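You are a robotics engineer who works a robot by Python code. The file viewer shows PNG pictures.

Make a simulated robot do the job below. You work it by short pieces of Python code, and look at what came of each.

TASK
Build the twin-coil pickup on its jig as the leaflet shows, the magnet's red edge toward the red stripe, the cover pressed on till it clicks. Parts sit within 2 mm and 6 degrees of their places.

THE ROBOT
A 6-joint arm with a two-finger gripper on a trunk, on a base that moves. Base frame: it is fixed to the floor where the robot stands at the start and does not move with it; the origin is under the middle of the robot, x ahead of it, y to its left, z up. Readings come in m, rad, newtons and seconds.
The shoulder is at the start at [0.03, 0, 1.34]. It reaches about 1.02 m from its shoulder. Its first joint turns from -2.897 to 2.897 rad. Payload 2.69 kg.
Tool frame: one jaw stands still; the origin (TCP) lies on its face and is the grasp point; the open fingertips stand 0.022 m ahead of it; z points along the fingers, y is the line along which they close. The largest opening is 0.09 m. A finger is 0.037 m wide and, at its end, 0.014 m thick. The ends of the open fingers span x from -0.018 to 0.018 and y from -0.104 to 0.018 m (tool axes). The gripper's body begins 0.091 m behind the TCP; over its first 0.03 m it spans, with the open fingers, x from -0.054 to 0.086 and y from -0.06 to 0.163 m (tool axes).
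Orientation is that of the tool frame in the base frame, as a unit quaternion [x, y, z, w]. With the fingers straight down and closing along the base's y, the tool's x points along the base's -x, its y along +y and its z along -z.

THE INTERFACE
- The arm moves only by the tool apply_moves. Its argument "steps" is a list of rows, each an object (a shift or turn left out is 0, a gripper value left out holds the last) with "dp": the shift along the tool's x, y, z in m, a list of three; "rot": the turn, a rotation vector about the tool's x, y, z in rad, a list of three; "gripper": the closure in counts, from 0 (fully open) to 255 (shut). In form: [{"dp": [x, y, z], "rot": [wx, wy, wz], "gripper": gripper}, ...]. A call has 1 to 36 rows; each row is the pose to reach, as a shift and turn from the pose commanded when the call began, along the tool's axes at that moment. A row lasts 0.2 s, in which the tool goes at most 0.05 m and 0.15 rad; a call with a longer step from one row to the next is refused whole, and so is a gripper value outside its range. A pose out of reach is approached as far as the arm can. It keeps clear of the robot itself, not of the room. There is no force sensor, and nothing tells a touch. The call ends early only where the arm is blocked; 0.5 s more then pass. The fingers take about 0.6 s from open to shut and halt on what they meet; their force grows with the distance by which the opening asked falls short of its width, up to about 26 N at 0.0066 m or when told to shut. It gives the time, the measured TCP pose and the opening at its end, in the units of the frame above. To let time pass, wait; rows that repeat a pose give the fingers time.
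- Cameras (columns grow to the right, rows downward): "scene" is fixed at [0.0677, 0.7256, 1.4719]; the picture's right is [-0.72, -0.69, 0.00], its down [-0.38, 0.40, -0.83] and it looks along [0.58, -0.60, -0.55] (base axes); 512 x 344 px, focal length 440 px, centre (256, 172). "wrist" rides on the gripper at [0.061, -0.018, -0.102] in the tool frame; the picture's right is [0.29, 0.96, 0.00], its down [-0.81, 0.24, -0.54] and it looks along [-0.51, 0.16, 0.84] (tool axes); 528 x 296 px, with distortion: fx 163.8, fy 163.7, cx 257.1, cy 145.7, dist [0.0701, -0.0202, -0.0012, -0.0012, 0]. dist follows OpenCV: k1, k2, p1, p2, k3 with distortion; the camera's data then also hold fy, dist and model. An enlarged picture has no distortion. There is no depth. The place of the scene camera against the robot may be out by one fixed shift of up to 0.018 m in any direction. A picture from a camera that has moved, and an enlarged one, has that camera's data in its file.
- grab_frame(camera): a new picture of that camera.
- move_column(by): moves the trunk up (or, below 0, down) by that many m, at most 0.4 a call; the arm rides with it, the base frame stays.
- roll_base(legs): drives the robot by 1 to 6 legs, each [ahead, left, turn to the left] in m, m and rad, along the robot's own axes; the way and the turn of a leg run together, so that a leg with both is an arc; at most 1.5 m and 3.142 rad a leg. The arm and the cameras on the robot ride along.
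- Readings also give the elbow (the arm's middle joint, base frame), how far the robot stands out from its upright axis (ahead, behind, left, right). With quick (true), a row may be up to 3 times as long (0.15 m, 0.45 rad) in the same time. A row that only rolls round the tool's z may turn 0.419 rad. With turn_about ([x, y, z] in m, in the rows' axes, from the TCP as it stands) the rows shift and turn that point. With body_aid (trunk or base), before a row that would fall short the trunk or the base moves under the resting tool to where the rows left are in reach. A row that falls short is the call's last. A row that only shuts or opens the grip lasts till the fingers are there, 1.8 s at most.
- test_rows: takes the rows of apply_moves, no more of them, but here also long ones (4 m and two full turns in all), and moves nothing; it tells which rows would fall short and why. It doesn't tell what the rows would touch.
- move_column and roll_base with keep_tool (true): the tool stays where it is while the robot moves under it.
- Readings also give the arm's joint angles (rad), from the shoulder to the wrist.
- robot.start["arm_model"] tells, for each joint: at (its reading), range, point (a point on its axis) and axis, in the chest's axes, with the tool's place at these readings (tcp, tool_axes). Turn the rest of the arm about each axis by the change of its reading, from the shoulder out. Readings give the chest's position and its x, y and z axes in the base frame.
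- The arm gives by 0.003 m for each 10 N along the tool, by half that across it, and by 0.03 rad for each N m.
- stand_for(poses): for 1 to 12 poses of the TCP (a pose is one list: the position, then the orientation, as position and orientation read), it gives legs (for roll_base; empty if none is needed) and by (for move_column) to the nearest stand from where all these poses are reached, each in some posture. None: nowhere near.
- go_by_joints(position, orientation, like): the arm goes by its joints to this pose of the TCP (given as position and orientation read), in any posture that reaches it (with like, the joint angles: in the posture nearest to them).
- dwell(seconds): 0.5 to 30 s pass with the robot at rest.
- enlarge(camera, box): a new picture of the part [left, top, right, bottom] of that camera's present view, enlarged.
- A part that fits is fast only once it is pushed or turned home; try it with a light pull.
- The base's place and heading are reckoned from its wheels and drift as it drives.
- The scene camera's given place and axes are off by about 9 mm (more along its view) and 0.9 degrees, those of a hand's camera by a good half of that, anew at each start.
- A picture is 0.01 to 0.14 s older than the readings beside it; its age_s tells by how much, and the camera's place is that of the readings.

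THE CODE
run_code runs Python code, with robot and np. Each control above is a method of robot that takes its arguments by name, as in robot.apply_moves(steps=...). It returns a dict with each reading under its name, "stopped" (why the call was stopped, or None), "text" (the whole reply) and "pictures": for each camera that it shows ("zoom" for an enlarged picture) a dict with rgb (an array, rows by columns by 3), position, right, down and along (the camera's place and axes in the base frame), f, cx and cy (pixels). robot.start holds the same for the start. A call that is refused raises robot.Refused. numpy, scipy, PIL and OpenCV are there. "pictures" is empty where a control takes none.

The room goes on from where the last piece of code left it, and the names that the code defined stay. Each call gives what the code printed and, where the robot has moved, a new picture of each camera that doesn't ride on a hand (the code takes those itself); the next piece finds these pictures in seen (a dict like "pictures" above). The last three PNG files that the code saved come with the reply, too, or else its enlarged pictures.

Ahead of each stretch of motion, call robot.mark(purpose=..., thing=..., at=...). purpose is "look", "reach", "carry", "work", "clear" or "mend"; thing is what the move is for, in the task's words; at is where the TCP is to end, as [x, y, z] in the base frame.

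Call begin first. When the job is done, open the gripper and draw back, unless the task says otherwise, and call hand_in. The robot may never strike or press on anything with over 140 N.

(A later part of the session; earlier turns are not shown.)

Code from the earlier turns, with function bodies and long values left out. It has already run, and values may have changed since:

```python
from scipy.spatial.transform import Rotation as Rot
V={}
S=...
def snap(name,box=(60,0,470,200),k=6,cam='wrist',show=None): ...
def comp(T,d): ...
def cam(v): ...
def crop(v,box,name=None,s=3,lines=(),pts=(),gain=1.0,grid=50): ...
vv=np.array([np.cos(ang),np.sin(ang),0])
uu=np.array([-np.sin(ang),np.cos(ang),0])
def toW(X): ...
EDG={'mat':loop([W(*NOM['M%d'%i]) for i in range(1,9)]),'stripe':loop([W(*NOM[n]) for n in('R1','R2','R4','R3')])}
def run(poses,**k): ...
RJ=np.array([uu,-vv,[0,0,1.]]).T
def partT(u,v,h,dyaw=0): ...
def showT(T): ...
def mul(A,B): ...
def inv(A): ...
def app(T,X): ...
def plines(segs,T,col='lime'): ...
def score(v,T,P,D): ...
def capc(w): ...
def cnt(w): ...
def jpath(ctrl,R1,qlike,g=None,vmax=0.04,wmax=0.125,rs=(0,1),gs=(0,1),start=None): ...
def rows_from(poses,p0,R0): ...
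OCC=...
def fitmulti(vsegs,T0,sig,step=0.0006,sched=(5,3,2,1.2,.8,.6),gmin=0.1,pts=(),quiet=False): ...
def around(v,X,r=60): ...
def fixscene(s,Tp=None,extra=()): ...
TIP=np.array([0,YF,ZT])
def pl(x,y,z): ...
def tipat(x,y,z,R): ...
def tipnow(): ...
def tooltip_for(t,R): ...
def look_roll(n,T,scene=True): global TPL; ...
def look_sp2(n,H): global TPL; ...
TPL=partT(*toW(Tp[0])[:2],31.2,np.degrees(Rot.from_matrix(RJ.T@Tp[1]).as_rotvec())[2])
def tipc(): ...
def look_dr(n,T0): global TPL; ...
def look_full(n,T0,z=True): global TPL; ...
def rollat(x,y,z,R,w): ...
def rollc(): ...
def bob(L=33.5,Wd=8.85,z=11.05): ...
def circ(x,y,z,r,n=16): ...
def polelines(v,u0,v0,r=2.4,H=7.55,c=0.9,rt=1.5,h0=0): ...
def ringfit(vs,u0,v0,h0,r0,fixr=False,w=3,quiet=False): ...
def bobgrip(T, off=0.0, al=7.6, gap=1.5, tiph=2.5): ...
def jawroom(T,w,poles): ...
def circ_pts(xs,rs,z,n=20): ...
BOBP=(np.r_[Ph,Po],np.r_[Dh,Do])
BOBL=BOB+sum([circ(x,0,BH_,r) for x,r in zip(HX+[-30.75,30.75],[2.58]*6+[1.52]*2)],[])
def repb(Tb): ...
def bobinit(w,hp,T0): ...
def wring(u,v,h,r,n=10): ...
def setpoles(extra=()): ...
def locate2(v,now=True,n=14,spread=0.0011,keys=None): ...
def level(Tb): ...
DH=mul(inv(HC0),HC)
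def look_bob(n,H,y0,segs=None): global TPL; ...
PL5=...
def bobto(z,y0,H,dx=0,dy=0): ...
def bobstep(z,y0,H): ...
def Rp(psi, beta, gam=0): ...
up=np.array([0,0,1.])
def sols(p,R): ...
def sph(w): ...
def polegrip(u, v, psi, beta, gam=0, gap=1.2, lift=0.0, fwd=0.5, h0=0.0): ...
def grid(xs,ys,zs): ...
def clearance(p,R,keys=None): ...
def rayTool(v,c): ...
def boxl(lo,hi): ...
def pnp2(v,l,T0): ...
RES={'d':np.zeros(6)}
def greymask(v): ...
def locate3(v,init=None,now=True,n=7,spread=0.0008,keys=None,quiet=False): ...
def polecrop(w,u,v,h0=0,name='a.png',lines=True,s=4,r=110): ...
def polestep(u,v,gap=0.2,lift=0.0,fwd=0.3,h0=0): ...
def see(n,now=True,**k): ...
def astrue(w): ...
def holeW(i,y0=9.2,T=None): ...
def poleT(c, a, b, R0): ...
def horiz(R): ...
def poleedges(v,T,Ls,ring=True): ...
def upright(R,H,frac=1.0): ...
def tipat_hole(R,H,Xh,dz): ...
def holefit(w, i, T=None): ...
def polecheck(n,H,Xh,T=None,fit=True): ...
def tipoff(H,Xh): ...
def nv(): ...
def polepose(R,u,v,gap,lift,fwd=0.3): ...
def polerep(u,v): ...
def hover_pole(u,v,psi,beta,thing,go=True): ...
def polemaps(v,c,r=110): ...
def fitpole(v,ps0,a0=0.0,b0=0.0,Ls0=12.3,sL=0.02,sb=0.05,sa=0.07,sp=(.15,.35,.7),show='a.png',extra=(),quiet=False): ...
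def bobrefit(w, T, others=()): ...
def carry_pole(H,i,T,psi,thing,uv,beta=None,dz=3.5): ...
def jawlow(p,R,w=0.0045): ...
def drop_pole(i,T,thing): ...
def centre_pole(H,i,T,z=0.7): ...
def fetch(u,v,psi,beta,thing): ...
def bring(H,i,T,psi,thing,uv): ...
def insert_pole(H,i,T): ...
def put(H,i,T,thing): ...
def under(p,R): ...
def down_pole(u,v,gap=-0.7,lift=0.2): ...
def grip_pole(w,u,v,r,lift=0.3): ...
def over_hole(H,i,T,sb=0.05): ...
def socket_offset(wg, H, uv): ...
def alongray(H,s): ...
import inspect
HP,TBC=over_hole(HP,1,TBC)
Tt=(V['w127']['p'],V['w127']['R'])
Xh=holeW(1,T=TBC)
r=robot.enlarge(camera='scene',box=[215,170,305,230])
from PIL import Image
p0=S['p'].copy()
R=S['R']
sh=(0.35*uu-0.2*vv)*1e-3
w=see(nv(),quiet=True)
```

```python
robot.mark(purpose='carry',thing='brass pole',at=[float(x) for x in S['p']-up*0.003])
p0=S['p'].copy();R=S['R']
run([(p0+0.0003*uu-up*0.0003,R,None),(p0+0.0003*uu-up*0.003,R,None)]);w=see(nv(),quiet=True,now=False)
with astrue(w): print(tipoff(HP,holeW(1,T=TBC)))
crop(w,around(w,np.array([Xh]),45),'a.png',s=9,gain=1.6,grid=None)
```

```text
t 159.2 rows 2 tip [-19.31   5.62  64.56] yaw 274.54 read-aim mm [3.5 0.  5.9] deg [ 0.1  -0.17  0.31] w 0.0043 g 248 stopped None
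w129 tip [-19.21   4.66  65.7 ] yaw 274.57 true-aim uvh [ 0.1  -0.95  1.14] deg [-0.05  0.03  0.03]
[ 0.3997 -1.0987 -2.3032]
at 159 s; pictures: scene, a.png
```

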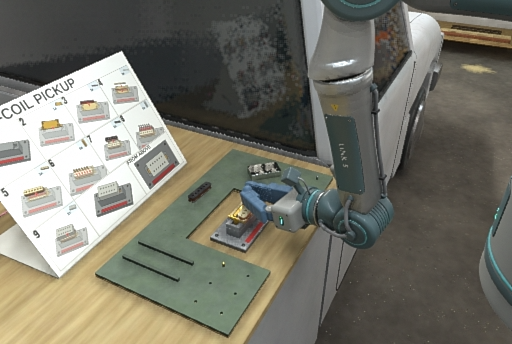

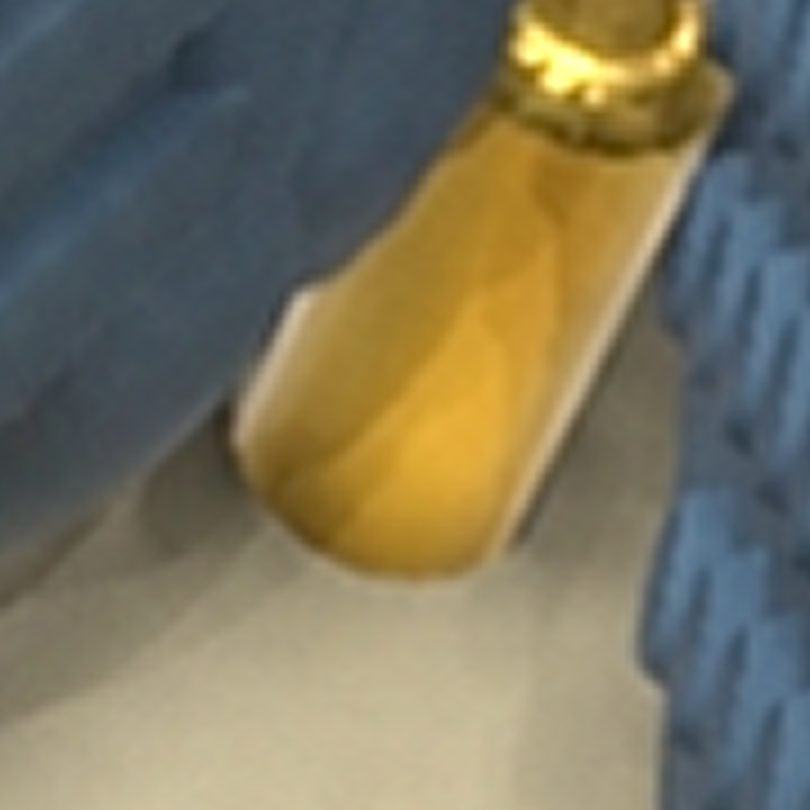

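```python
run([(S['p']-up*0.0008-vv*0.0003,S['R'],None)]);w=see(nv(),quiet=True,now=False)
with astrue(w): d=tipoff(HP,holeW(1,T=TBC));print(d)
if d[2]<-2.2: w=drop_pole(1,TBC,'brass pole')
```

```text
t 159.9 rows 1 tip [-19.31   5.32  63.76] yaw 274.54 read-aim mm [ 3.8 -0.4  4.9] deg [ 0.1  -0.01  0.31] w 0.0043 g 248 stopped None
w130 tip [-19.09   4.74  64.92] yaw 274.58 true-aim uvh [ 0.22 -0.58  1.16] deg [-0.02  0.04  0.04]
[ 0.5252 -1.0353 -3.0775]
t 160.8 rows 1 tip [-19.31   5.32  63.76] yaw 274.54 read-aim mm [ 3.8 -0.4  4.7] deg [-0.02  0.14  0.08] w 0.01 g 228 stopped None
w131 tip [-19.01   5.07  64.2 ] yaw 274.57 true-aim uvh [ 0.3  -0.24  0.44] deg [ 0.07 -0.02  0.03]
at 161 s; pictures: scene, c.png
```

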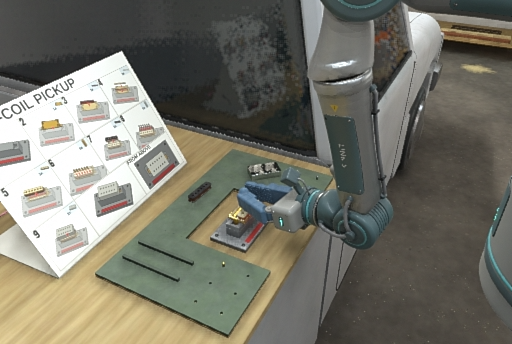

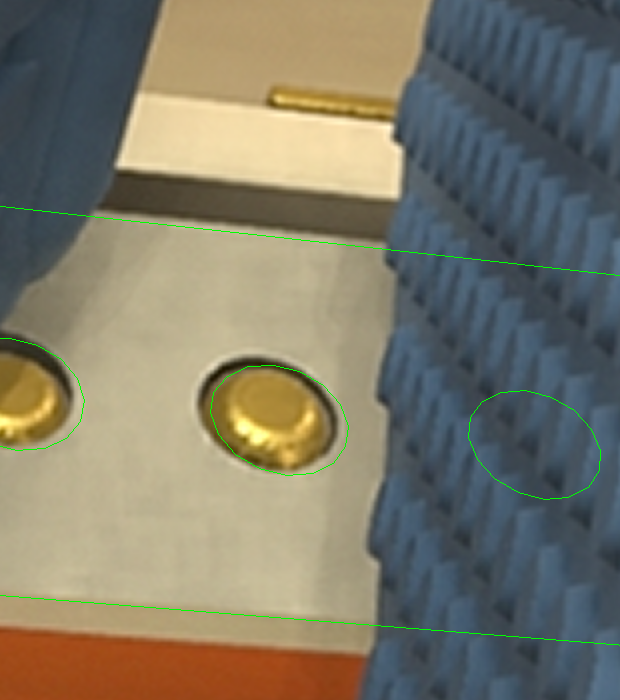

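```python
TBC=bobrefit(w,TBC)
R1=Rp(-10,74,0);print(under(polepose(R1,125,-25,-0.6,-0.1),R1))
w=hover_pole(125,-25,-10,74,'brass pole')
```

```text
bobbin moved [ 0.44  0.21 -0.  ]
{'boxmax': (2.2, [161.0, -120.0]), 'boxseen': (8.5, [153.0, -119.0]), 'white': (91.0, [44.0, -118.0]), 'ring': (109.1, [174.0, -135.0]), 'mov': (6.8, [188.0, -43.0])}
min clearances {'fix': 3, 'mov': 4, 'body': 18, 'white': 76, 'cam': 99, 'wrist': 136} end {'fix': -3, 'mov': -2, 'body': 12, 'white': 103, 'cam': 93, 'wrist': 129}
every row is in reach
t 162.6 rows 7 tip [117.88  -8.7   26.03] yaw 276.47 read-aim mm [ 5.7 -1.4  3.6] deg [ 0.34 -0.11 -0.05] w 0.01 g 228 stopped None
   {'n': 1288, 'inl': 1172, 'med': 0.16, 'sd': array([0.05, 0.04, 0.02, 0.14, 0.16, 0.13])} vs reading [ 1.3 -4.9 -1.2  0.4 -2.4  0.5]
w132 tip [116.92  -8.32  26.27] yaw 276.28 true-aim uvh [-0.96  0.38  0.24] deg [-0.2   0.17 -0.19]
pole: {'gap': 3.15, 'fwd': -0.28, 'lift': 10.73, 'roll': 21.63, 'X': [-23.04, -4.93, 9.98]}
at 163 s; pictures: scene, a.png
```

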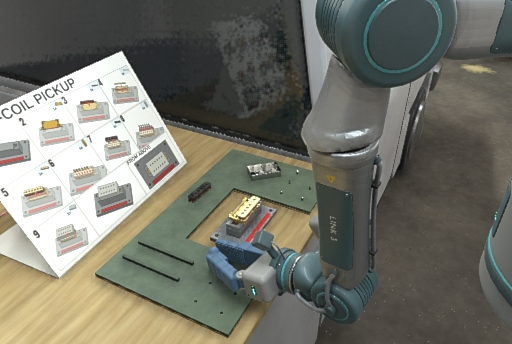

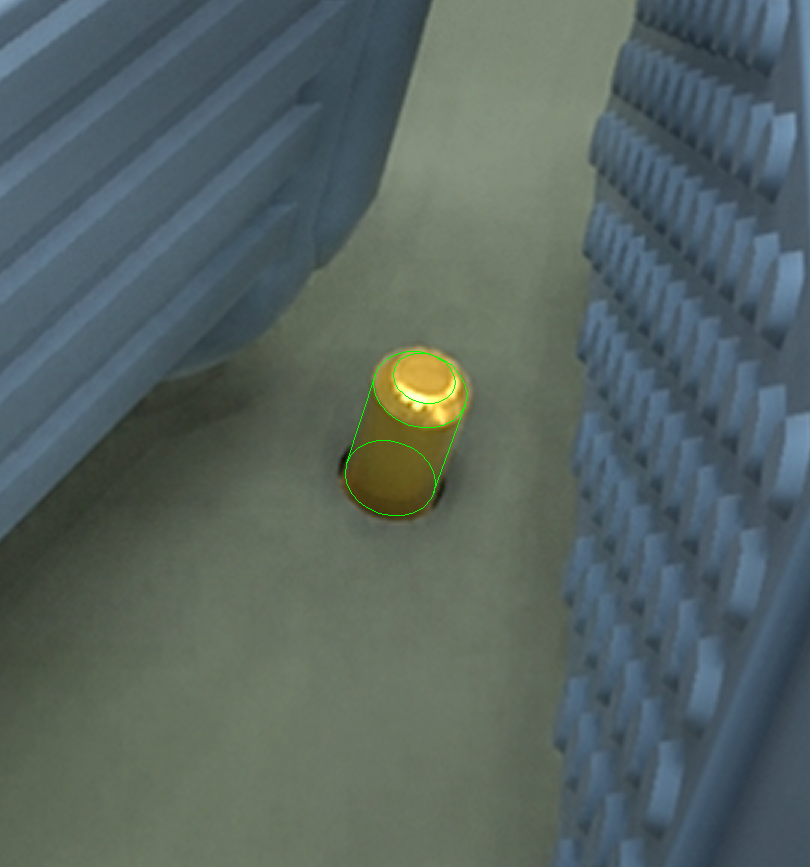

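```python
w,r=down_pole(125,-25,gap=-0.5,lift=-0.2)
assert abs(r['gap'])<1.8 and abs(r['fwd'])<2.2 and r['lift']<2.2
HP=grip_pole(w,125,-25,r,lift=0.1);print(HP[0]*1e3,S['w'])
```

```text
t 163.5 rows 3 tip [120.66  -8.23  15.34] yaw 276.28 read-aim mm [3.2 0.9 5.9] deg [0.11 0.13 0.14] w 0.01 g 228 stopped None
w133 tip [120.91  -9.2   16.01] yaw 276.33 true-aim uvh [ 0.26 -0.97  0.67] deg [0.07 0.02 0.05]
pole: {'gap': -0.57, 'fwd': 1.31, 'lift': 0.48, 'roll': 11.4, 'X': [-12.75, -1.21, 8.71]}
t 164.4 rows 2 tip [120.31  -8.18  15.64] yaw 276.33 read-aim mm [3.6 0.4 4.7] deg [-0.11  0.04  0.21] w 0.0042 g 248 stopped None
w134 tip [120.84  -7.93  15.82] yaw 276.34 true-aim uvh [0.53 0.25 0.18] deg [ 0.09 -0.11  0.01]
pole: {'gap': -0.7, 'fwd': 0.05, 'lift': 0.28, 'roll': 11.2, 'X': [-12.92, -1.08, 7.46]}
pole: shoulder [-12.71  -1.51   8.24] lean side 1.0 fore -7.5 Ls 7.41 scores [np.float64(44.3), np.float64(44.3), np.float64(44.3), np.float64(44.2)]
[-12.7109  -1.51     8.2448] 0.0042
at 164 s; pictures: scene, a.png, b.png
```

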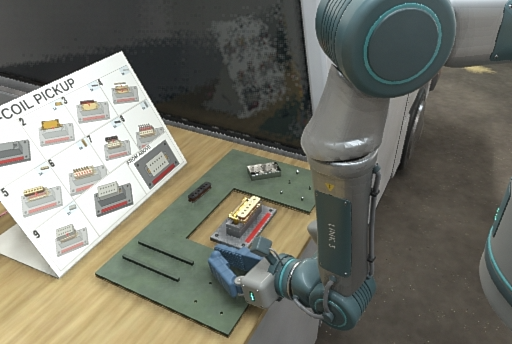

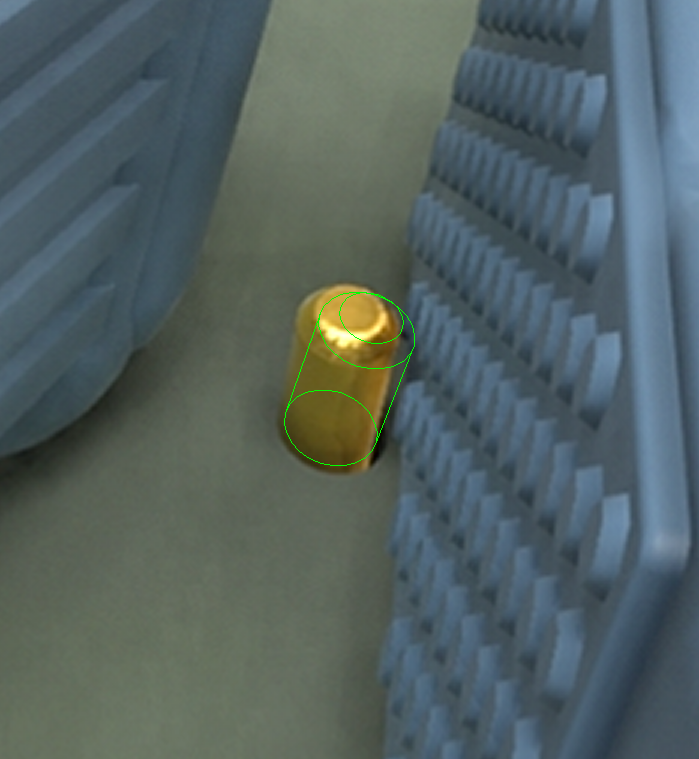

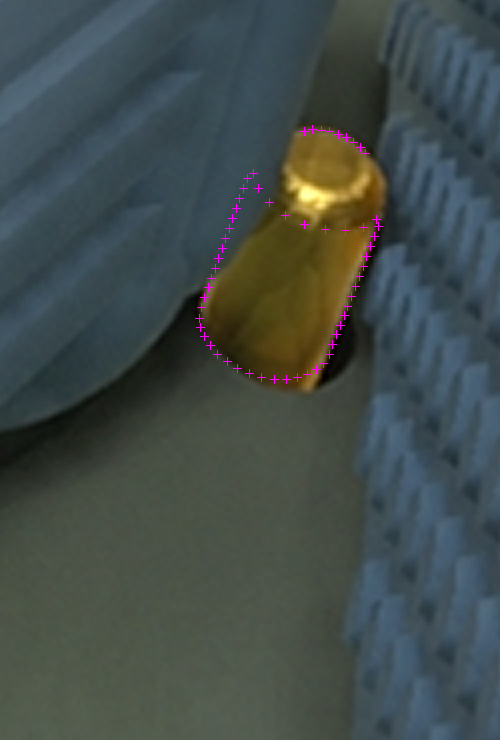

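```python
HP,TBC=carry_pole(HP,0,TBC,-12,'brass pole',(125,-25),dz=4.2);print(tipoff(HP,holeW(0,T=TBC)))
```

```text
min clearances {'fix': 10, 'mov': 10, 'body': 33, 'white': 69, 'cam': 125, 'wrist': 161} end {'fix': 7, 'mov': 6, 'body': 29, 'white': 65, 'cam': 132, 'wrist': 165}
every row is in reach
t 166.8 rows 9 tip [-29.29   5.67  72.97] yaw 274.42 read-aim mm [3.5 0.4 1.5] deg [ 0.04  0.08 -0.11] w 0.004 g 248 stopped None
w135 tip [-28.35   6.8   71.51] yaw 274.39 true-aim uvh [ 0.94  1.13 -1.46] deg [ 0.1  -0.01 -0.03]
pole: shoulder [-12.79  -1.31   8.03] lean side -0.0 fore -1.4 Ls 12.40 scores [np.float64(50.8), np.float64(50.8), np.float64(50.8), np.float64(50.8)]
bobbin moved [ 0.04 -0.05  0.  ]
tip - hole [0.75 0.76 2.73] lean [-0.3  1.4] w 0.004
[0.7537 0.7614 2.7325]
at 167 s; pictures: scene, a.png
```

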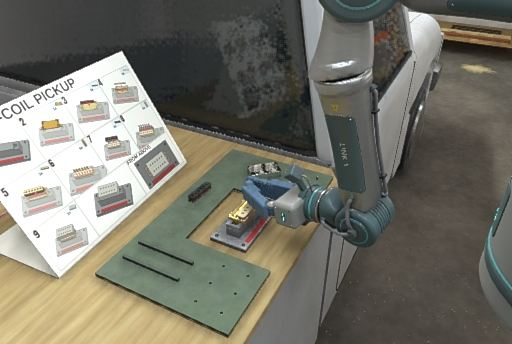

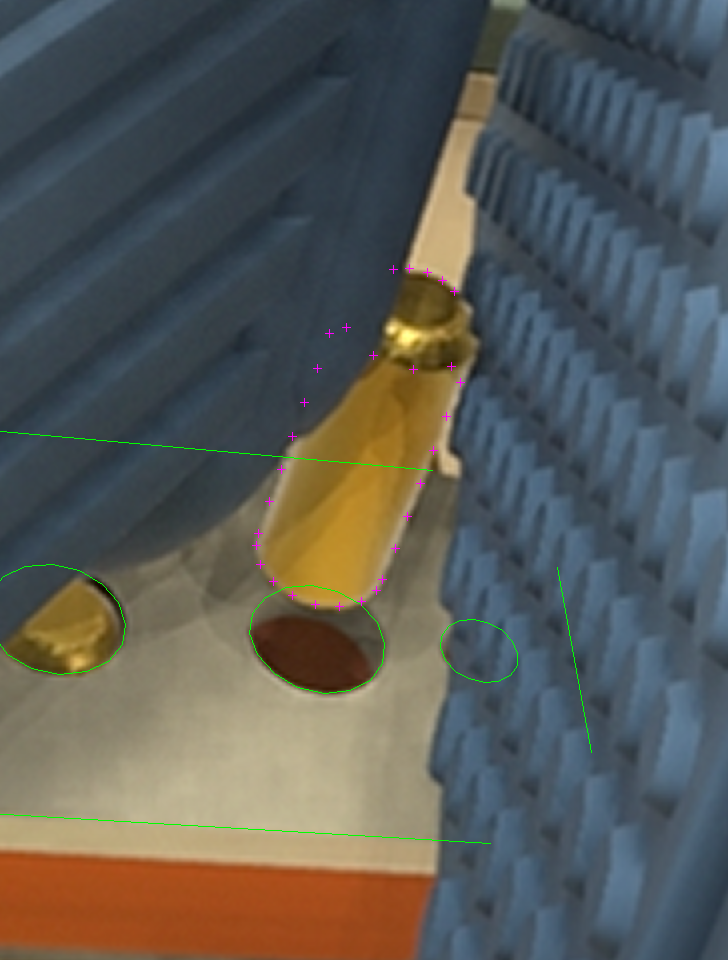

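```python
HP,TBC=centre_pole(HP,0,TBC,z=1.0);d=tipoff(HP,holeW(0,T=TBC));print(d)
if np.hypot(*d[:2])<0.65: print(put(HP,0,TBC,'brass pole'))
```

```text
t 167.5 rows 1 tip [-29.1    6.04  69.78] yaw 274.39 read-aim mm [ 3.5 -0.8  5.3] deg [ 0.08 -0.01 -0.09] w 0.004 g 248 stopped None
w136 tip [-29.27   6.25  70.47] yaw 274.35 true-aim uvh [-0.16  0.21  0.69] deg [ 0.01  0.   -0.04]
pole: shoulder [-12.82  -1.29   8.02] lean side 0.1 fore -1.4 Ls 12.40 scores [np.float64(52.5), np.float64(52.4), np.float64(52.4), np.float64(52.4)]
bobbin moved [ 0.01  0.01 -0.  ]
tip - hole [-0.16  0.18  1.67] lean [-0.4  1.4] w 0.004
[-0.1568  0.1837  1.6735]
t 168.1 rows 1 tip [-29.11   6.06  65.  ] yaw 274.35 read-aim mm [ 3.1 -0.8  4. ] deg [ 0.02 -0.03  0.21] w 0.004 g 248 stopped None
w137 tip [-29.17   5.29  65.19] yaw 274.34 true-aim uvh [-0.06 -0.77  0.2 ] deg [-0.02 -0.01 -0.01]
depth asked 3.8 tip - hole [-0.06 -0.76 -3.61] w 0.004
pole: shoulder [-12.89  -1.29   8.13] lean side 0.3 fore -0.9 Ls 9.75 scores [np.float64(47.1), np.float64(47.1), np.float64(47.1), np.float64(46.7)]
slip -0.07
t 168.7 rows 1 tip [-29.11   6.06  65.  ] yaw 274.35 read-aim mm [ 3.4 -0.5  4.5] deg [-0.07 -0.03  0.13] w 0.01 g 228 stopped None
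w138 tip [-28.94   5.73  65.2 ] yaw 274.35 true-aim uvh [ 0.17 -0.33  0.21] deg [ 0.06 -0.04 -0.  ]
True
at 169 s; pictures: scene, a.png, b.png, c.png
```

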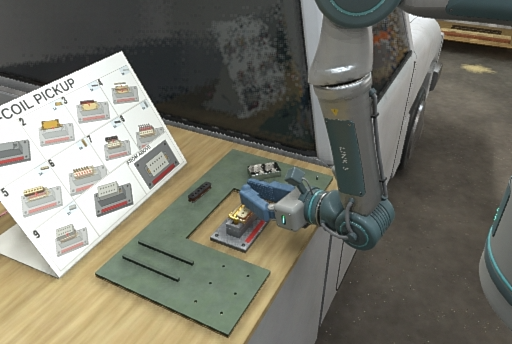

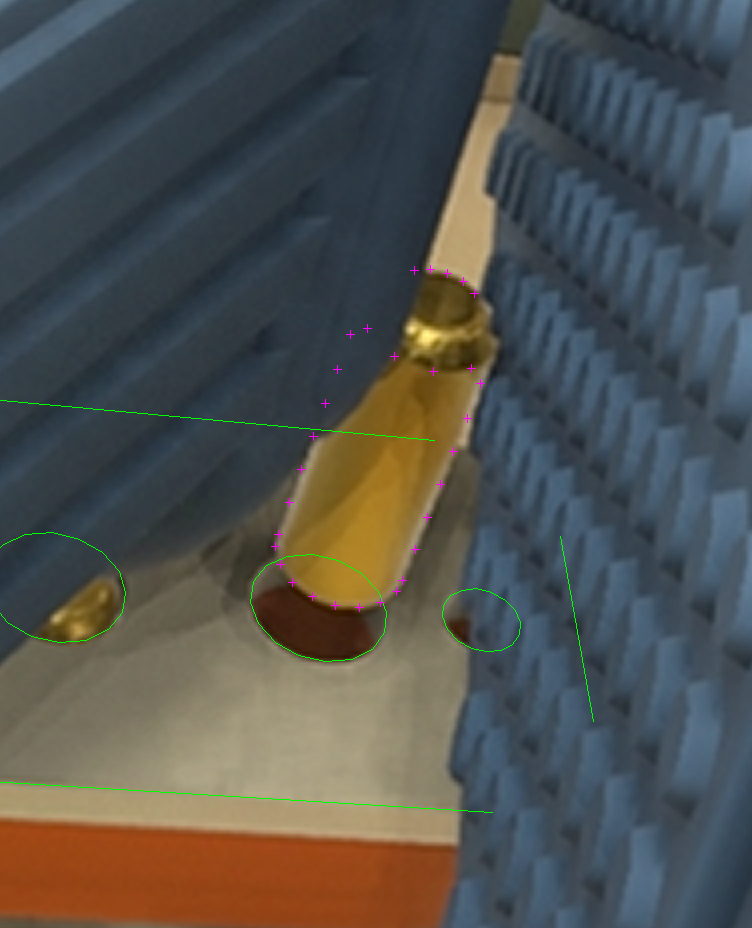

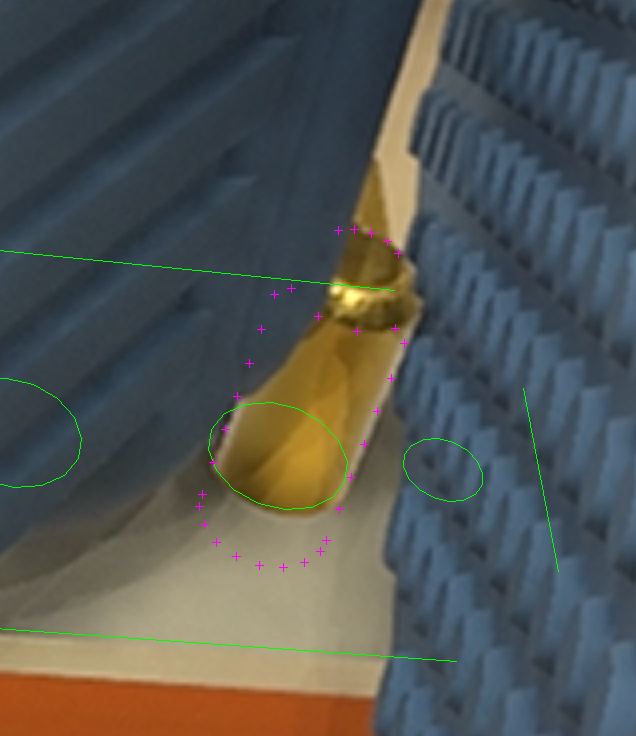

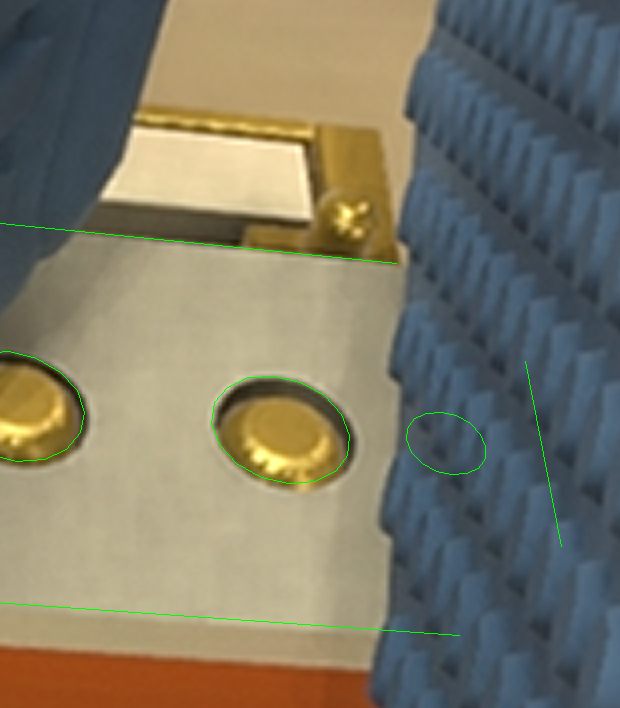

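```python
TBC=bobrefit(w if isinstance(w,str) and w=='w138' else 'w138',TBC)
print(showT(TBC),showT(TPL));print(sph(0.07)*1e3,capc(0.07)*1e3)
TK0=partT(-39.8,134.8,0,-4.4)
pg,Rg=bobgrip(TK0,off=5.5,gap=1.4);ph=pg+up*0.028+Rg[:,1]*0.002
print(toW(pg),sols(ph,Rg))
ps=jpath([S['p']+up*0.10,ph+up*0.10-vv*0.03,ph],Rg,[-0.43,1.05,0,1.65,0.3,0.43,-0.15],g=cnt(0.078),rs=(0.1,0.88),gs=(0.3,0.9))
for p,R,g in ps: print(np.round(toW(p)),int(g),clearance(p,R))
print(robot.test_rows(steps=rows_from(ps,S['p'],S['R']))['text'])
```

```text
bobbin moved [-0.11 -0.19  0.  ]
uvh [ -0.12 -10.13  34.52] roll(+v side down) 0.11 pitch(+u end down) 0.16 yaw 0.01 uvh [ 0.52 -0.5  31.2 ] roll(+v side down) 0.00 pitch(+u end down) 0.00 yaw -0.05
[ -9.3    -78.5      6.5099] [  0.     -78.5      6.5099]
[ -7.0688 142.8348  27.2143] [([-0.35, 1.35, 0.93, 0.18, 0.85, 0.02], 0.71), ([-0.35, 1.35, 0.93, -2.96, -0.85, -3.12], -0.12)]
[-24. -14.  83.] 228 {'fix': 13, 'mov': 12, 'body': 35, 'white': 71, 'cam': 137, 'wrist': 170}
[-24. -11.  99.] 228 {'fix': 29, 'mov': 28, 'body': 49, 'white': 86, 'cam': 152, 'wrist': 76}
[-23.  -6. 109.] 228 {'fix': 40, 'mov': 39, 'body': 58, 'white': 93, 'cam': 161, 'wrist': 84}
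[-22.  -0. 118.] 228 {'fix': 49, 'mov': 49, 'body': 64, 'white': 97, 'cam': 168, 'wrist': 71}
[-21.   6. 124.] 228 {'fix': 55, 'mov': 56, 'body': 69, 'white': 97, 'cam': 174, 'wrist': 79}
[-20.  12. 129.] 228 {'fix': 58, 'mov': 67, 'body': 73, 'white': 97, 'cam': 178, 'wrist': 88}
[-19.  19. 133.] 222 {'fix': 64, 'mov': 72, 'body': 77, 'white': 95, 'cam': 182, 'wrist': 96}
[-18.  25. 135.] 213 {'fix': 66, 'mov': 76, 'body': 81, 'white': 74, 'cam': 186, 'wrist': 79}
[-18.  32. 137.] 204 {'fix': 67, 'mov': 106, 'body': 86, 'white': 73, 'cam': 164, 'wrist': 83}
[-17.  38. 138.] 195 {'fix': 78, 'mov': 108, 'body': 71, 'white': 69, 'cam': 156, 'wrist': 88}
[-16.  44. 138.] 187 {'fix': 80, 'mov': 109, 'body': 97, 'white': 66, 'cam': 158, 'wrist': 94}
[-15.  50. 138.] 179 {'fix': 95, 'mov': 109, 'body': 103, 'white': 66, 'cam': 161, 'wrist': 101}
[-14.  56. 137.] 170 {'fix': 94, 'mov': 109, 'body': 109, 'white': 47, 'cam': 163, 'wrist': 109}
[-13.  62. 136.] 162 {'fix': 92, 'mov': 108, 'body': 116, 'white': 50, 'cam': 165, 'wrist': 118}
[-13.  68. 135.] 154 {'fix': 89, 'mov': 107, 'body': 123, 'white': 54, 'cam': 188, 'wrist': 128}
[-12.  73. 133.] 146 {'fix': 87, 'mov': 105, 'body': 130, 'white': 60, 'cam': 187, 'wrist': 138}
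[-11.  79. 131.] 138 {'fix': 85, 'mov': 103, 'body': 137, 'white': 68, 'cam': 185, 'wrist': 148}
[-11.  84. 128.] 130 {'fix': 82, 'mov': 101, 'body': 143, 'white': 76, 'cam': 182, 'wrist': 158}
[-10.  90. 125.] 122 {'fix': 79, 'mov': 98, 'body': 149, 'white': 86, 'cam': 178, 'wrist': 168}
[ -9.  95. 122.] 113 {'fix': 77, 'mov': 95, 'body': 154, 'white': 96, 'cam': 199, 'wrist': 177}
[ -9. 100. 118.] 105 {'fix': 74, 'mov': 92, 'body': 158, 'white': 107, 'cam': 196, 'wrist': 185}
[ -8. 105. 115.] 96 {'fix': 71, 'mov': 88, 'body': 160, 'white': 119, 'cam': 193, 'wrist': 192}
[ -8. 110. 110.] 88 {'fix': 68, 'mov': 84, 'body': 162, 'white': 130, 'cam': 189, 'wrist': 198}
[ -7. 114. 106.] 79 {'fix': 65, 'mov': 79, 'body': 162, 'white': 141, 'cam': 184, 'wrist': 203}
[ -7. 119. 101.] 70 {'fix': 61, 'mov': 74, 'body': 162, 'white': 151, 'cam': 179, 'wrist': 207}
[ -6. 123.  95.] 61 {'fix': 57, 'mov': 69, 'body': 161, 'white': 160, 'cam': 173, 'wrist': 208}
[ -6. 127.  90.] 52 {'fix': 53, 'mov': 62, 'body': 156, 'white': 167, 'cam': 166, 'wrist': 206}
[ -6. 131.  84.] 42 {'fix': 47, 'mov': 51, 'body': 145, 'white': 169, 'cam': 156, 'wrist': 195}
[ -5. 138.  68.] 32 {'fix': 32, 'mov': 34, 'body': 128, 'white': 156, 'cam': 139, 'wrist': 178}
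[ -5. 143.  55.] 32 {'fix': 19, 'mov': 21, 'body': 115, 'white': 143, 'cam': 126, 'wrist': 166}
every row is in reach
at 169 s; pictures: scene
```

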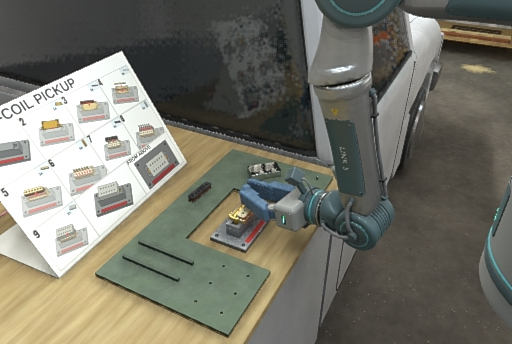

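```python
robot.mark(purpose='reach',thing='black bobbin',at=[float(x) for x in pg])
r=run(ps);print(r['joint angles'])
RES['d']=np.zeros(6);w='w%d'%nv();snap(w,(40,0,440,200));locate3(w,n=12,spread=0.0015)
segs=sum([EDG[a] for a in EDG],[])
m=V[w];print(m['rgb'].shape)
crop(w,(40,0,440,200),'a.png',s=0.6,gain=1.2,grid=None,pts=m['mp'][::5],lines=plines(BOBL,TK0))
```

```text
t 175.3 rows 30 tip [ -2.19 143.21  33.67] yaw 102.07 read-aim mm [-0.3  0.4  1.8] deg [ 0.14 -0.11  0.23] w 0.0781 g 33 stopped None
[-0.347, 1.33, 0.0, 0.963, 0.182, 0.831, 0.01]
   {'n': 513, 'inl': 503, 'med': 0.1, 'sd': array([0.2 , 0.24, 0.04, 1.34, 0.37, 0.36])} vs reading [ 0.2 -1.   0.2  0.7 -0.4  0.3]
w139 tip [ -3.1  141.63  33.25] yaw 102.26 true-aim uvh [-0.91 -1.58 -0.42] deg [-0.18  0.21  0.17]
(1173, 2307, 3)
at 175 s; pictures: scene, a.png
```

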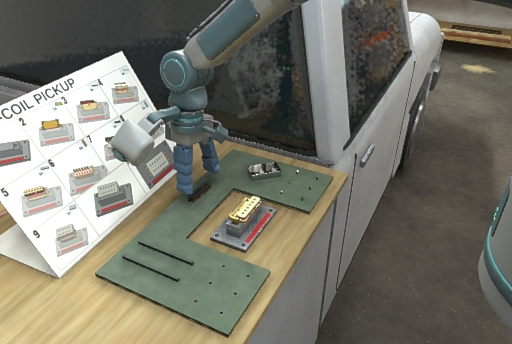

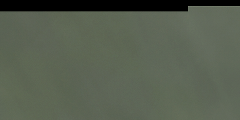

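```python
crop(w,(0,0,2307,1173),'a.png',s=0.5,gain=1.2,grid=None,pts=m['mp'][::5],lines=plines(BOBL,TK0))
crop(w,around(w,app(TK0,np.array([[40,15,12],[-40,-15,0],[-40,15,12],[40,-15,0]])*1e-3),25),'b.png',s=2,gain=2.2,grid=None,lines=plines(BOBL,TK0))
```

```text
at 175 s; pictures: a.png, b.png
```

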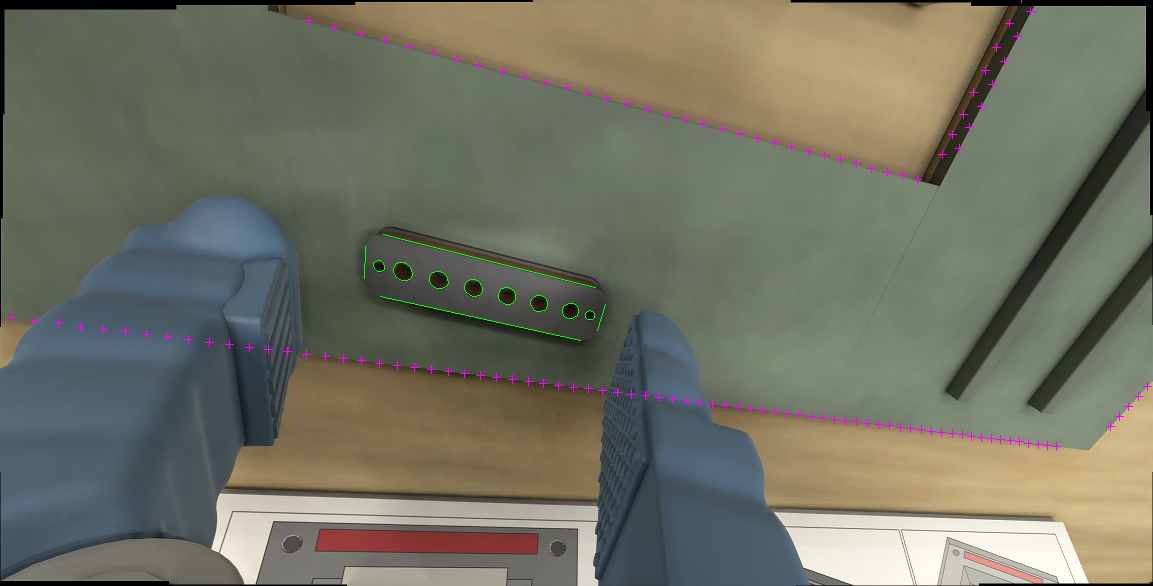

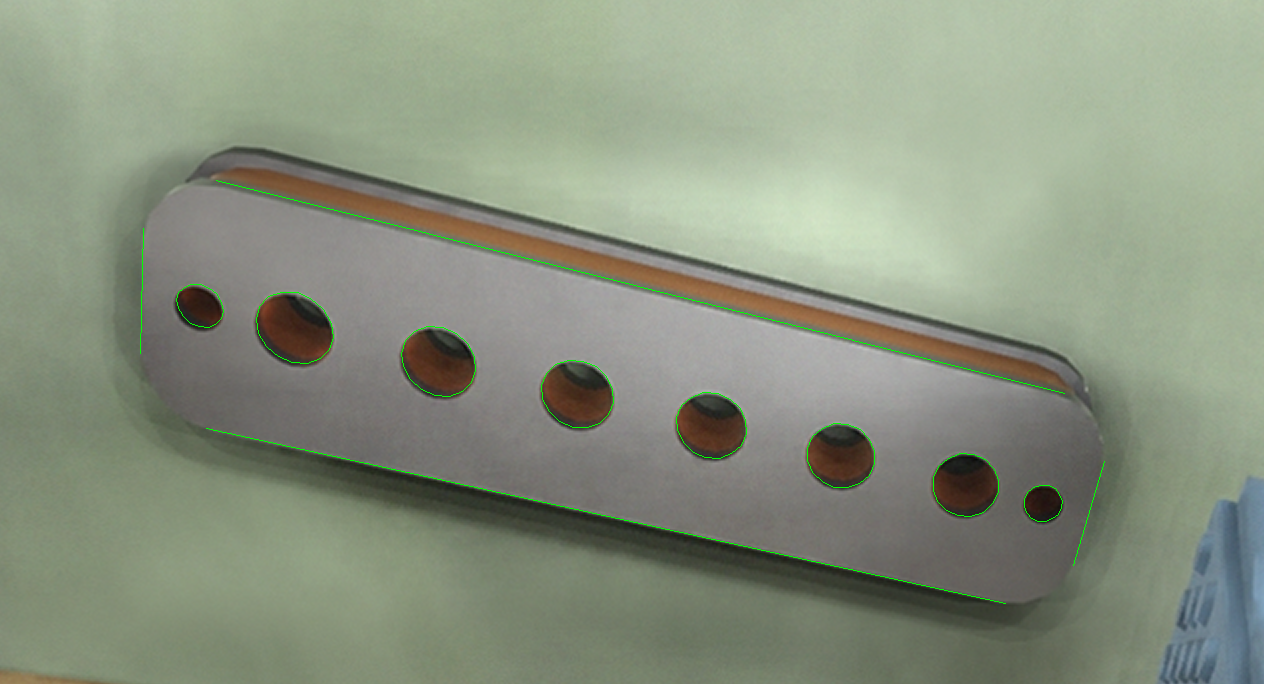

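```python
Tb=fitmulti([(w,BOBP)],TK0,[.001,.001,.0003,.01,.01,.02],sched=(4,3,2,1.2,.8,.6));TK1=level(Tb);print(showT(TK1))
TK1=partT(*toW(TK1[0])[:2],0,np.degrees(Rot.from_matrix(RJ.T@TK1[1]).as_rotvec())[2])
pg,Rg=bobgrip(TK1,off=5.5,gap=1.6)
ps=[(pg+up*0.017+Rg[:,1]*0.0015,Rg,None),(pg+up*0.006+Rg[:,1]*0.001,Rg,None),(pg+up*0.0008,Rg,None)]
run(ps);w='w%d'%nv();snap(w,(40,0,440,200));locate3(w,n=8,quiet=True)
Tb=fitmulti([(w,BOBP)],TK1,[.001,.001,.0003,.01,.01,.02],sched=(4,3,2,1.2,.8,.6));Hk=repb(level(Tb))
crop(w,around(w,app(TK1,np.array([[55,25,12],[-55,-25,0],[-55,25,12],[55,-25,0]])*1e-3),25),'b.png',s=1.2,gain=1.8,grid=None,lines=plines(BOBL,Tb))
```

```text
part uvh [-39.86 134.74   0.01] roll(+v side down) 1.13 pitch(+u end down) -0.07 yaw -4.27 [('w139', 330, 329, 0.09)]
uvh [-39.88 134.96   0.  ] roll(+v side down) 0.00 pitch(+u end down) 0.00 yaw -4.27
t 176.3 rows 3 tip [ -4.03 143.15   6.21] yaw 102.20 read-aim mm [0.8 0.5 0.2] deg [-0.25  0.3   0.25] w 0.0781 g 33 stopped None
w140 tip [ -3.12 142.28   5.64] yaw 102.26 true-aim uvh [ 0.92 -0.87 -0.57] deg [ 0.26 -0.08  0.09]
  part uvh [-39.79 134.74   0.06] roll(+v side down) 0.96 pitch(+u end down) 0.02 yaw -4.30 [('w140', 332, 332, 0.11)]
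top ends in tool [[4.62, -1.88, 16.25], [4.76, -70.29, 7.25]] tip h 2.73 roll h now/closed 13.23 10.46
at 176 s; pictures: scene, b.png
```

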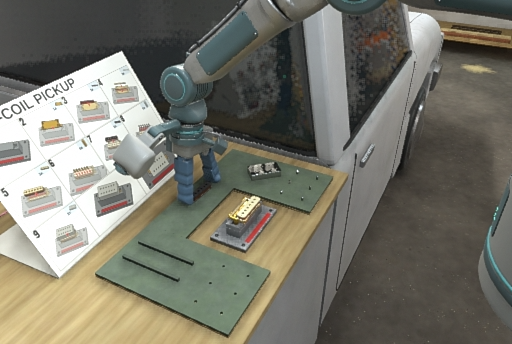

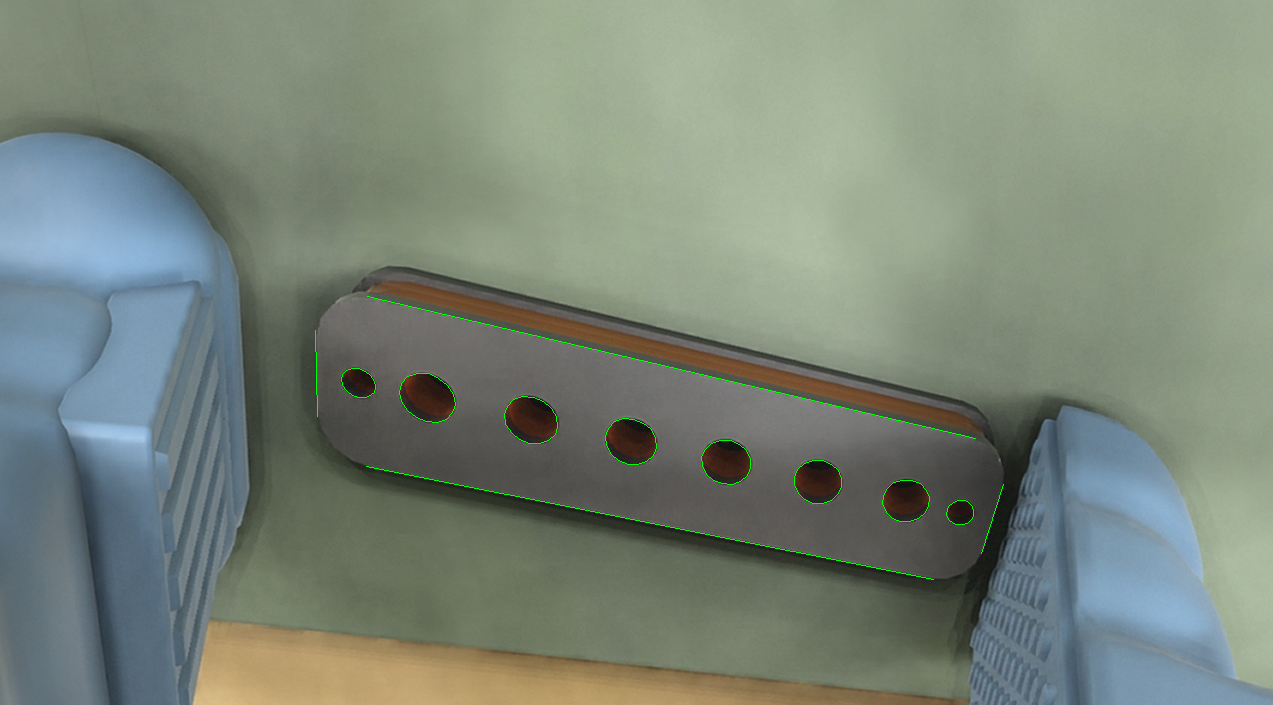

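```python
TK2=level(Tb);TK2=partT(*toW(TK2[0])[:2],0,np.degrees(Rot.from_matrix(RJ.T@TK2[1]).as_rotvec())[2])
pg2,_=bobgrip(TK2,off=5.5,gap=0.9,tiph=2.5);pg2=S['p']+app((pg2,_),Hk[0])-app((S['p'],S['R']),Hk[0]);print(toW(pg2)-toW(S['p']))
run([(pg2,S['R'],cnt(0.074)),(pg2,S['R'],66)])
w='w%d'%nv();snap(w,(40,0,440,200));locate3(w,n=8,quiet=True)
Tb=fitmulti([(w,BOBP)],mul(TK2,inv(DH)),[.001,.001,.0005,.01,.01,.02],sched=(4,3,2,1.2,.8,.6));Tb2=mul(Tb,DH);print(showT(Tb2));Hk=repb(Tb2)
crop(w,around(w,app(TK1,np.array([[55,25,12],[-55,-25,0],[-55,25,12],[55,-25,0]])*1e-3),25),'b.png',s=1.2,gain=1.8,grid=None,lines=plines(BOBL,Tb))
```

```text
[-1.5098  0.7496 -0.3159]
t 177.1 rows 2 tip [ -4.63 143.03   5.32] yaw 102.26 read-aim mm [0.5 0.8 1.2] deg [ 0.04 -0.13 -0.08] w 0.0679 g 66 stopped None
w141 tip [ -5.19 143.22   4.74] yaw 102.23 true-aim uvh [-0.57  0.19 -0.58] deg [-0.22  0.04 -0.05]
  part uvh [-39.31 134.79   1.63] roll(+v side down) -2.12 pitch(+u end down) 0.12 yaw -4.32 [('w141', 259, 188, 0.21)]
uvh [-39.34 134.96   1.64] roll(+v side down) -2.98 pitch(+u end down) 0.25 yaw -4.32
top ends in tool [[6.25, 0.9, 14.21], [6.36, -67.48, 4.97]] tip h 1.83 roll h now/closed 9.28 9.48
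at 177 s; pictures: scene, b.png
```

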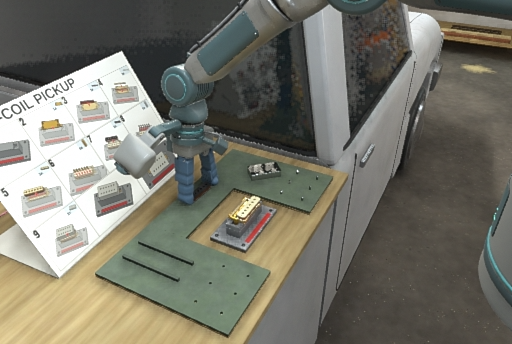

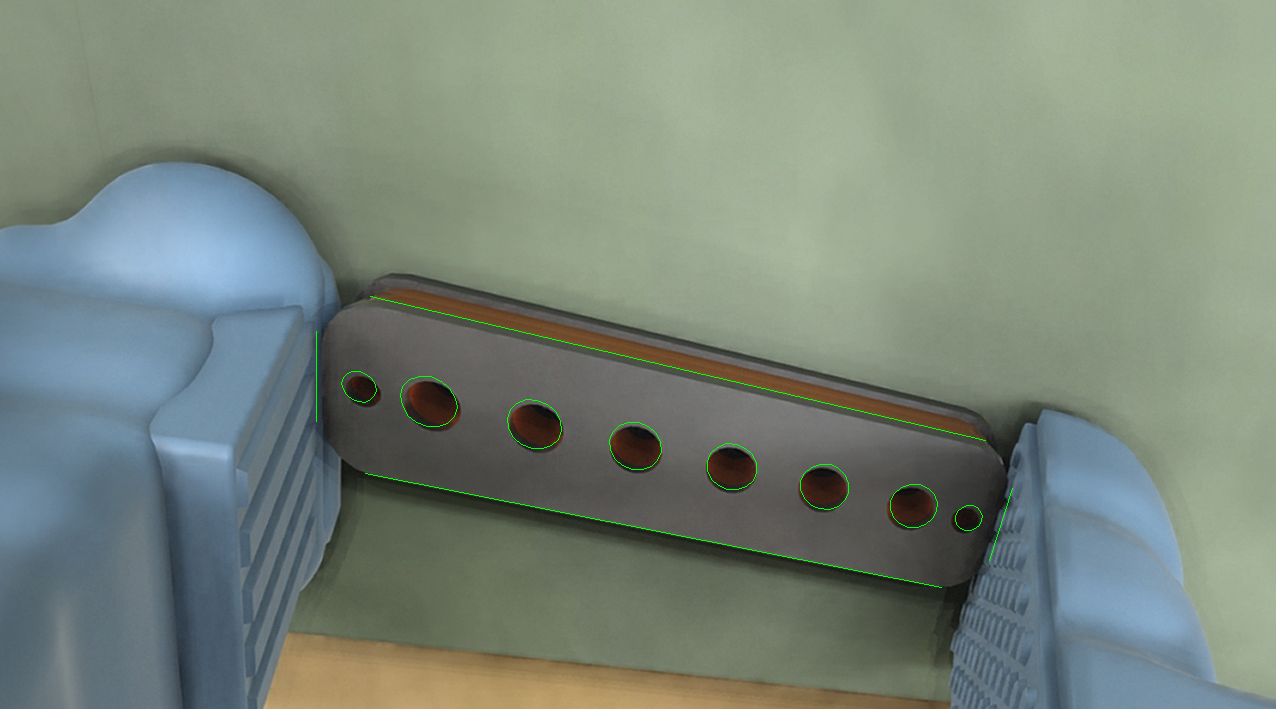

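```python
def bobfit(w,T0,sig=[.001,.001,.0005,.01,.01,.02],spread=0.0006,n=8,P_=None):
    rng=np.random.default_rng(1);best=None;P,D=BOBP if P_ is None else P_
    for i in range(n):
        x=np.zeros(6)
        if i: x[:2]=rng.normal(0,spread,2)
        T=fitmulti([(w,(P,D))],comp(T0,x),sig,sched=(2,1.2,.8,.6,.6),quiet=True);s=score(w,mul(inv(T),cam(w)),P,D)
        if best is None or s>best[0]: best=(s,T)
    print('score',round(float(best[0]),3),showT(best[1]));return best[1]
Tb=bobfit(w,mul(partT(-39.2,135.0,0,-4.3),inv(DH)));Tb2=mul(Tb,DH);print(showT(Tb2));Hk=repb(Tb2)
crop(w,around(w,app(TK1,np.array([[55,25,12],[-55,-25,0],[-55,25,12],[55,-25,0]])*1e-3),25),'b.png',s=1.2,gain=1.8,grid=None,lines=plines(BOBL,Tb))
print(OCC.keys(),EDG.keys())
```

```text
score 154.935 uvh [-39.34 135.18   0.25] roll(+v side down) 1.15 pitch(+u end down) 0.02 yaw -4.31
uvh [-39.37 135.34   0.25] roll(+v side down) 0.29 pitch(+u end down) 0.15 yaw -4.31
top ends in tool [[5.24, 0.72, 15.58], [5.33, -67.66, 6.32]] tip h 1.83 roll h now/closed 9.28 9.48
dict_keys(['ped', 'top', 'base', 'm1', 'm2', 'm3', 'plate', 'bob']) dict_keys(['mat', 'stripe', 'poles'])
at 177 s; pictures: b.png
```

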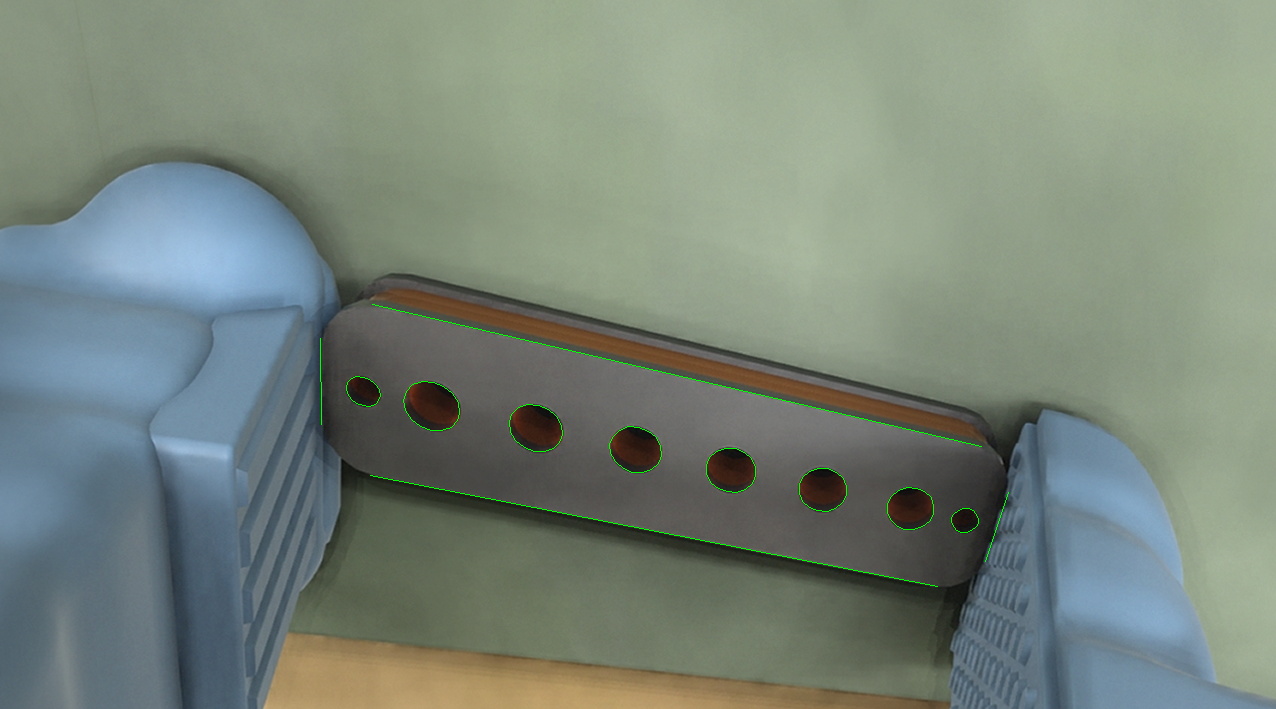

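```python
print(OCC['plate'][1:],OCC['bob'][1:])
for a,b in PL5: print(np.round(a,1),np.round(b,1))
print([k for k in V if k.startswith('w')][-70:])
```

```text
(array([-34.5, -18.5,  -1.2]), array([34.5, 18.5,  3. ])) (array([-34.5,   0. ,   3. ]), array([34.5, 18.2, 14.2]))
[ 0. -0.  0.] [0. 0. 0.]
[-0. -0.  0.] [-0.  0.  0.]
[-0.  0. -0.] [ 0.  0. -0.]
[0. 0. 0.] [0. 0. 0.]
[-0.  0.  0.] [-0.  0.  0.]
[ 0. -0.  0.] [ 0. -0.  0.]
[-0. -0.  0.] [-0. -0.  0.]
[0. 0. 0.] [0. 0. 0.]
[ 0. -0.  0.] [ 0. -0.  0.]
[-0.  0.  0.] [-0.  0.  0.]
[-0. -0.  0.] [-0. -0.  0.]
[ 0. -0.  0.] [ 0. -0.  0.]
[-0. -0.  0.] [-0. -0.  0.]
['w71', 'w72', 'w73', 'w74', 'w75', 'w76', 'w77', 'w78', 'w79', 'w80', 'w81', 'w82', 'w83', 'w84', 'w86', 'w87', 'w88', 'w89', 'w90', 'w91', 'w92', 'w93', 'w94', 'w95', 'w96', 'w97', 'w98', 'w99', 'w100', 'w101', 'w102', 'w103', 'w104', 'w105', 'w106', 'w107', 'w108', 'w109', 'w110', 'w111', 'w112', 'w113', 'w114', 'w115', 'w116', 'w117', 'w118', 'w119', 'w120', 'w121', 'w122', 'w123', 'w124', 'w125', 'w126', 'w127', 'w128', 'w129', 'w130', 'w131', 'w132', 'w133', 'w134', 'w135', 'w136', 'w137', 'w138', 'w139', 'w140', 'w141']
at 177 s; pictures: none, as the robot has not moved
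```

```python
for a,b in PL5: print(np.round(np.array(a)*1e3,1),np.round(np.array(b)*1e3,1))
for k in ['w%d'%i for i in range(78,96)]:
    if k in V: print(k,np.round(toW(app((V[k]['p'],V[k]['R']),TIP)),1),V[k]['w'])
```

```text
[ 34.5 -18.5   3. ] [34.5 18.5  3. ]
[-34.5 -18.5   3. ] [-34.5  18.5   3. ]
[-34.5  18.5  -1.2] [34.5 18.5 -1.2]
[34.5 18.5  3. ] [20.3 18.5  3. ]
[-34.5  18.5   3. ] [-20.3  18.5   3. ]
[ 34.5 -18.5   3. ] [ 20.3 -18.5   3. ]
[-34.5 -18.5   3. ] [-20.3 -18.5   3. ]
[28.   6.8  3. ] [28.  11.7  3. ]
[28.  -6.8  3. ] [ 28.  -11.7   3. ]
[-28.    6.8   3. ] [-28.   11.7   3. ]
[-28.   -6.8   3. ] [-28.  -11.7   3. ]
[ 31.5 -17.    3. ] [ 31.5 -12.5   3. ]
[-31.5 -17.    3. ] [-31.5 -12.5   3. ]
w78 [214.5  23.    3.6] 0.0762
w79 [215.4  23.5   1.9] 0.0682
w80 [34.9 -6.9 44.8] 0.0682
w81 [35.7 -5.  40.9] 0.0682
w82 [36.  -5.9 40.5] 0.0682
w83 [36.  -6.4 36.2] 0.0682
w84 [36.1 -7.5 35.7] 0.0751
w86 [208.2 -56.4  29.1] 0.0104
w87 [210.1 -54.8  30.6] 0.0104
w88 [207.5 -56.3  17.2] 0.0104
w89 [208.3 -55.1  15.9] 0.0099
w90 [208.8 -55.4  15.2] 0.0043
w91 [208.7 -55.4  17.7] 0.0043
w92 [18.5  8.9 74.9] 0.0043
w93 [20.2  9.3 68.5] 0.0043
w94 [19.2  9.1 63.8] 0.0043
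w95 [19.4  9.5 62.8] 0.0099
at 177 s; pictures: none, as the robot has not moved
```

```python
v='w80';crop(v,around(v,app(TPL,np.array([[52,25,20],[-52,-22,0],[-52,25,20],[52,-22,0],[42,22,-5],[-42,22,-5]])*1e-3),25),'a.png',s=1.6,gain=1.2,grid=None)
v='w84';crop(v,around(v,app(TPL,np.array([[52,25,20],[-52,-22,0],[-52,25,20],[52,-22,0],[42,22,-5],[-42,22,-5]])*1e-3),25),'b.png',s=1.6,gain=1.2,grid=None)
r=robot.enlarge(camera='scene',box=[205,180,290,237]);Image.fromarray(r['pictures']['zoom']['rgb']).resize((1024,688),Image.BICUBIC).save('c.png')
```

```text
at 177 s; pictures: a.png, b.png, c.png
```

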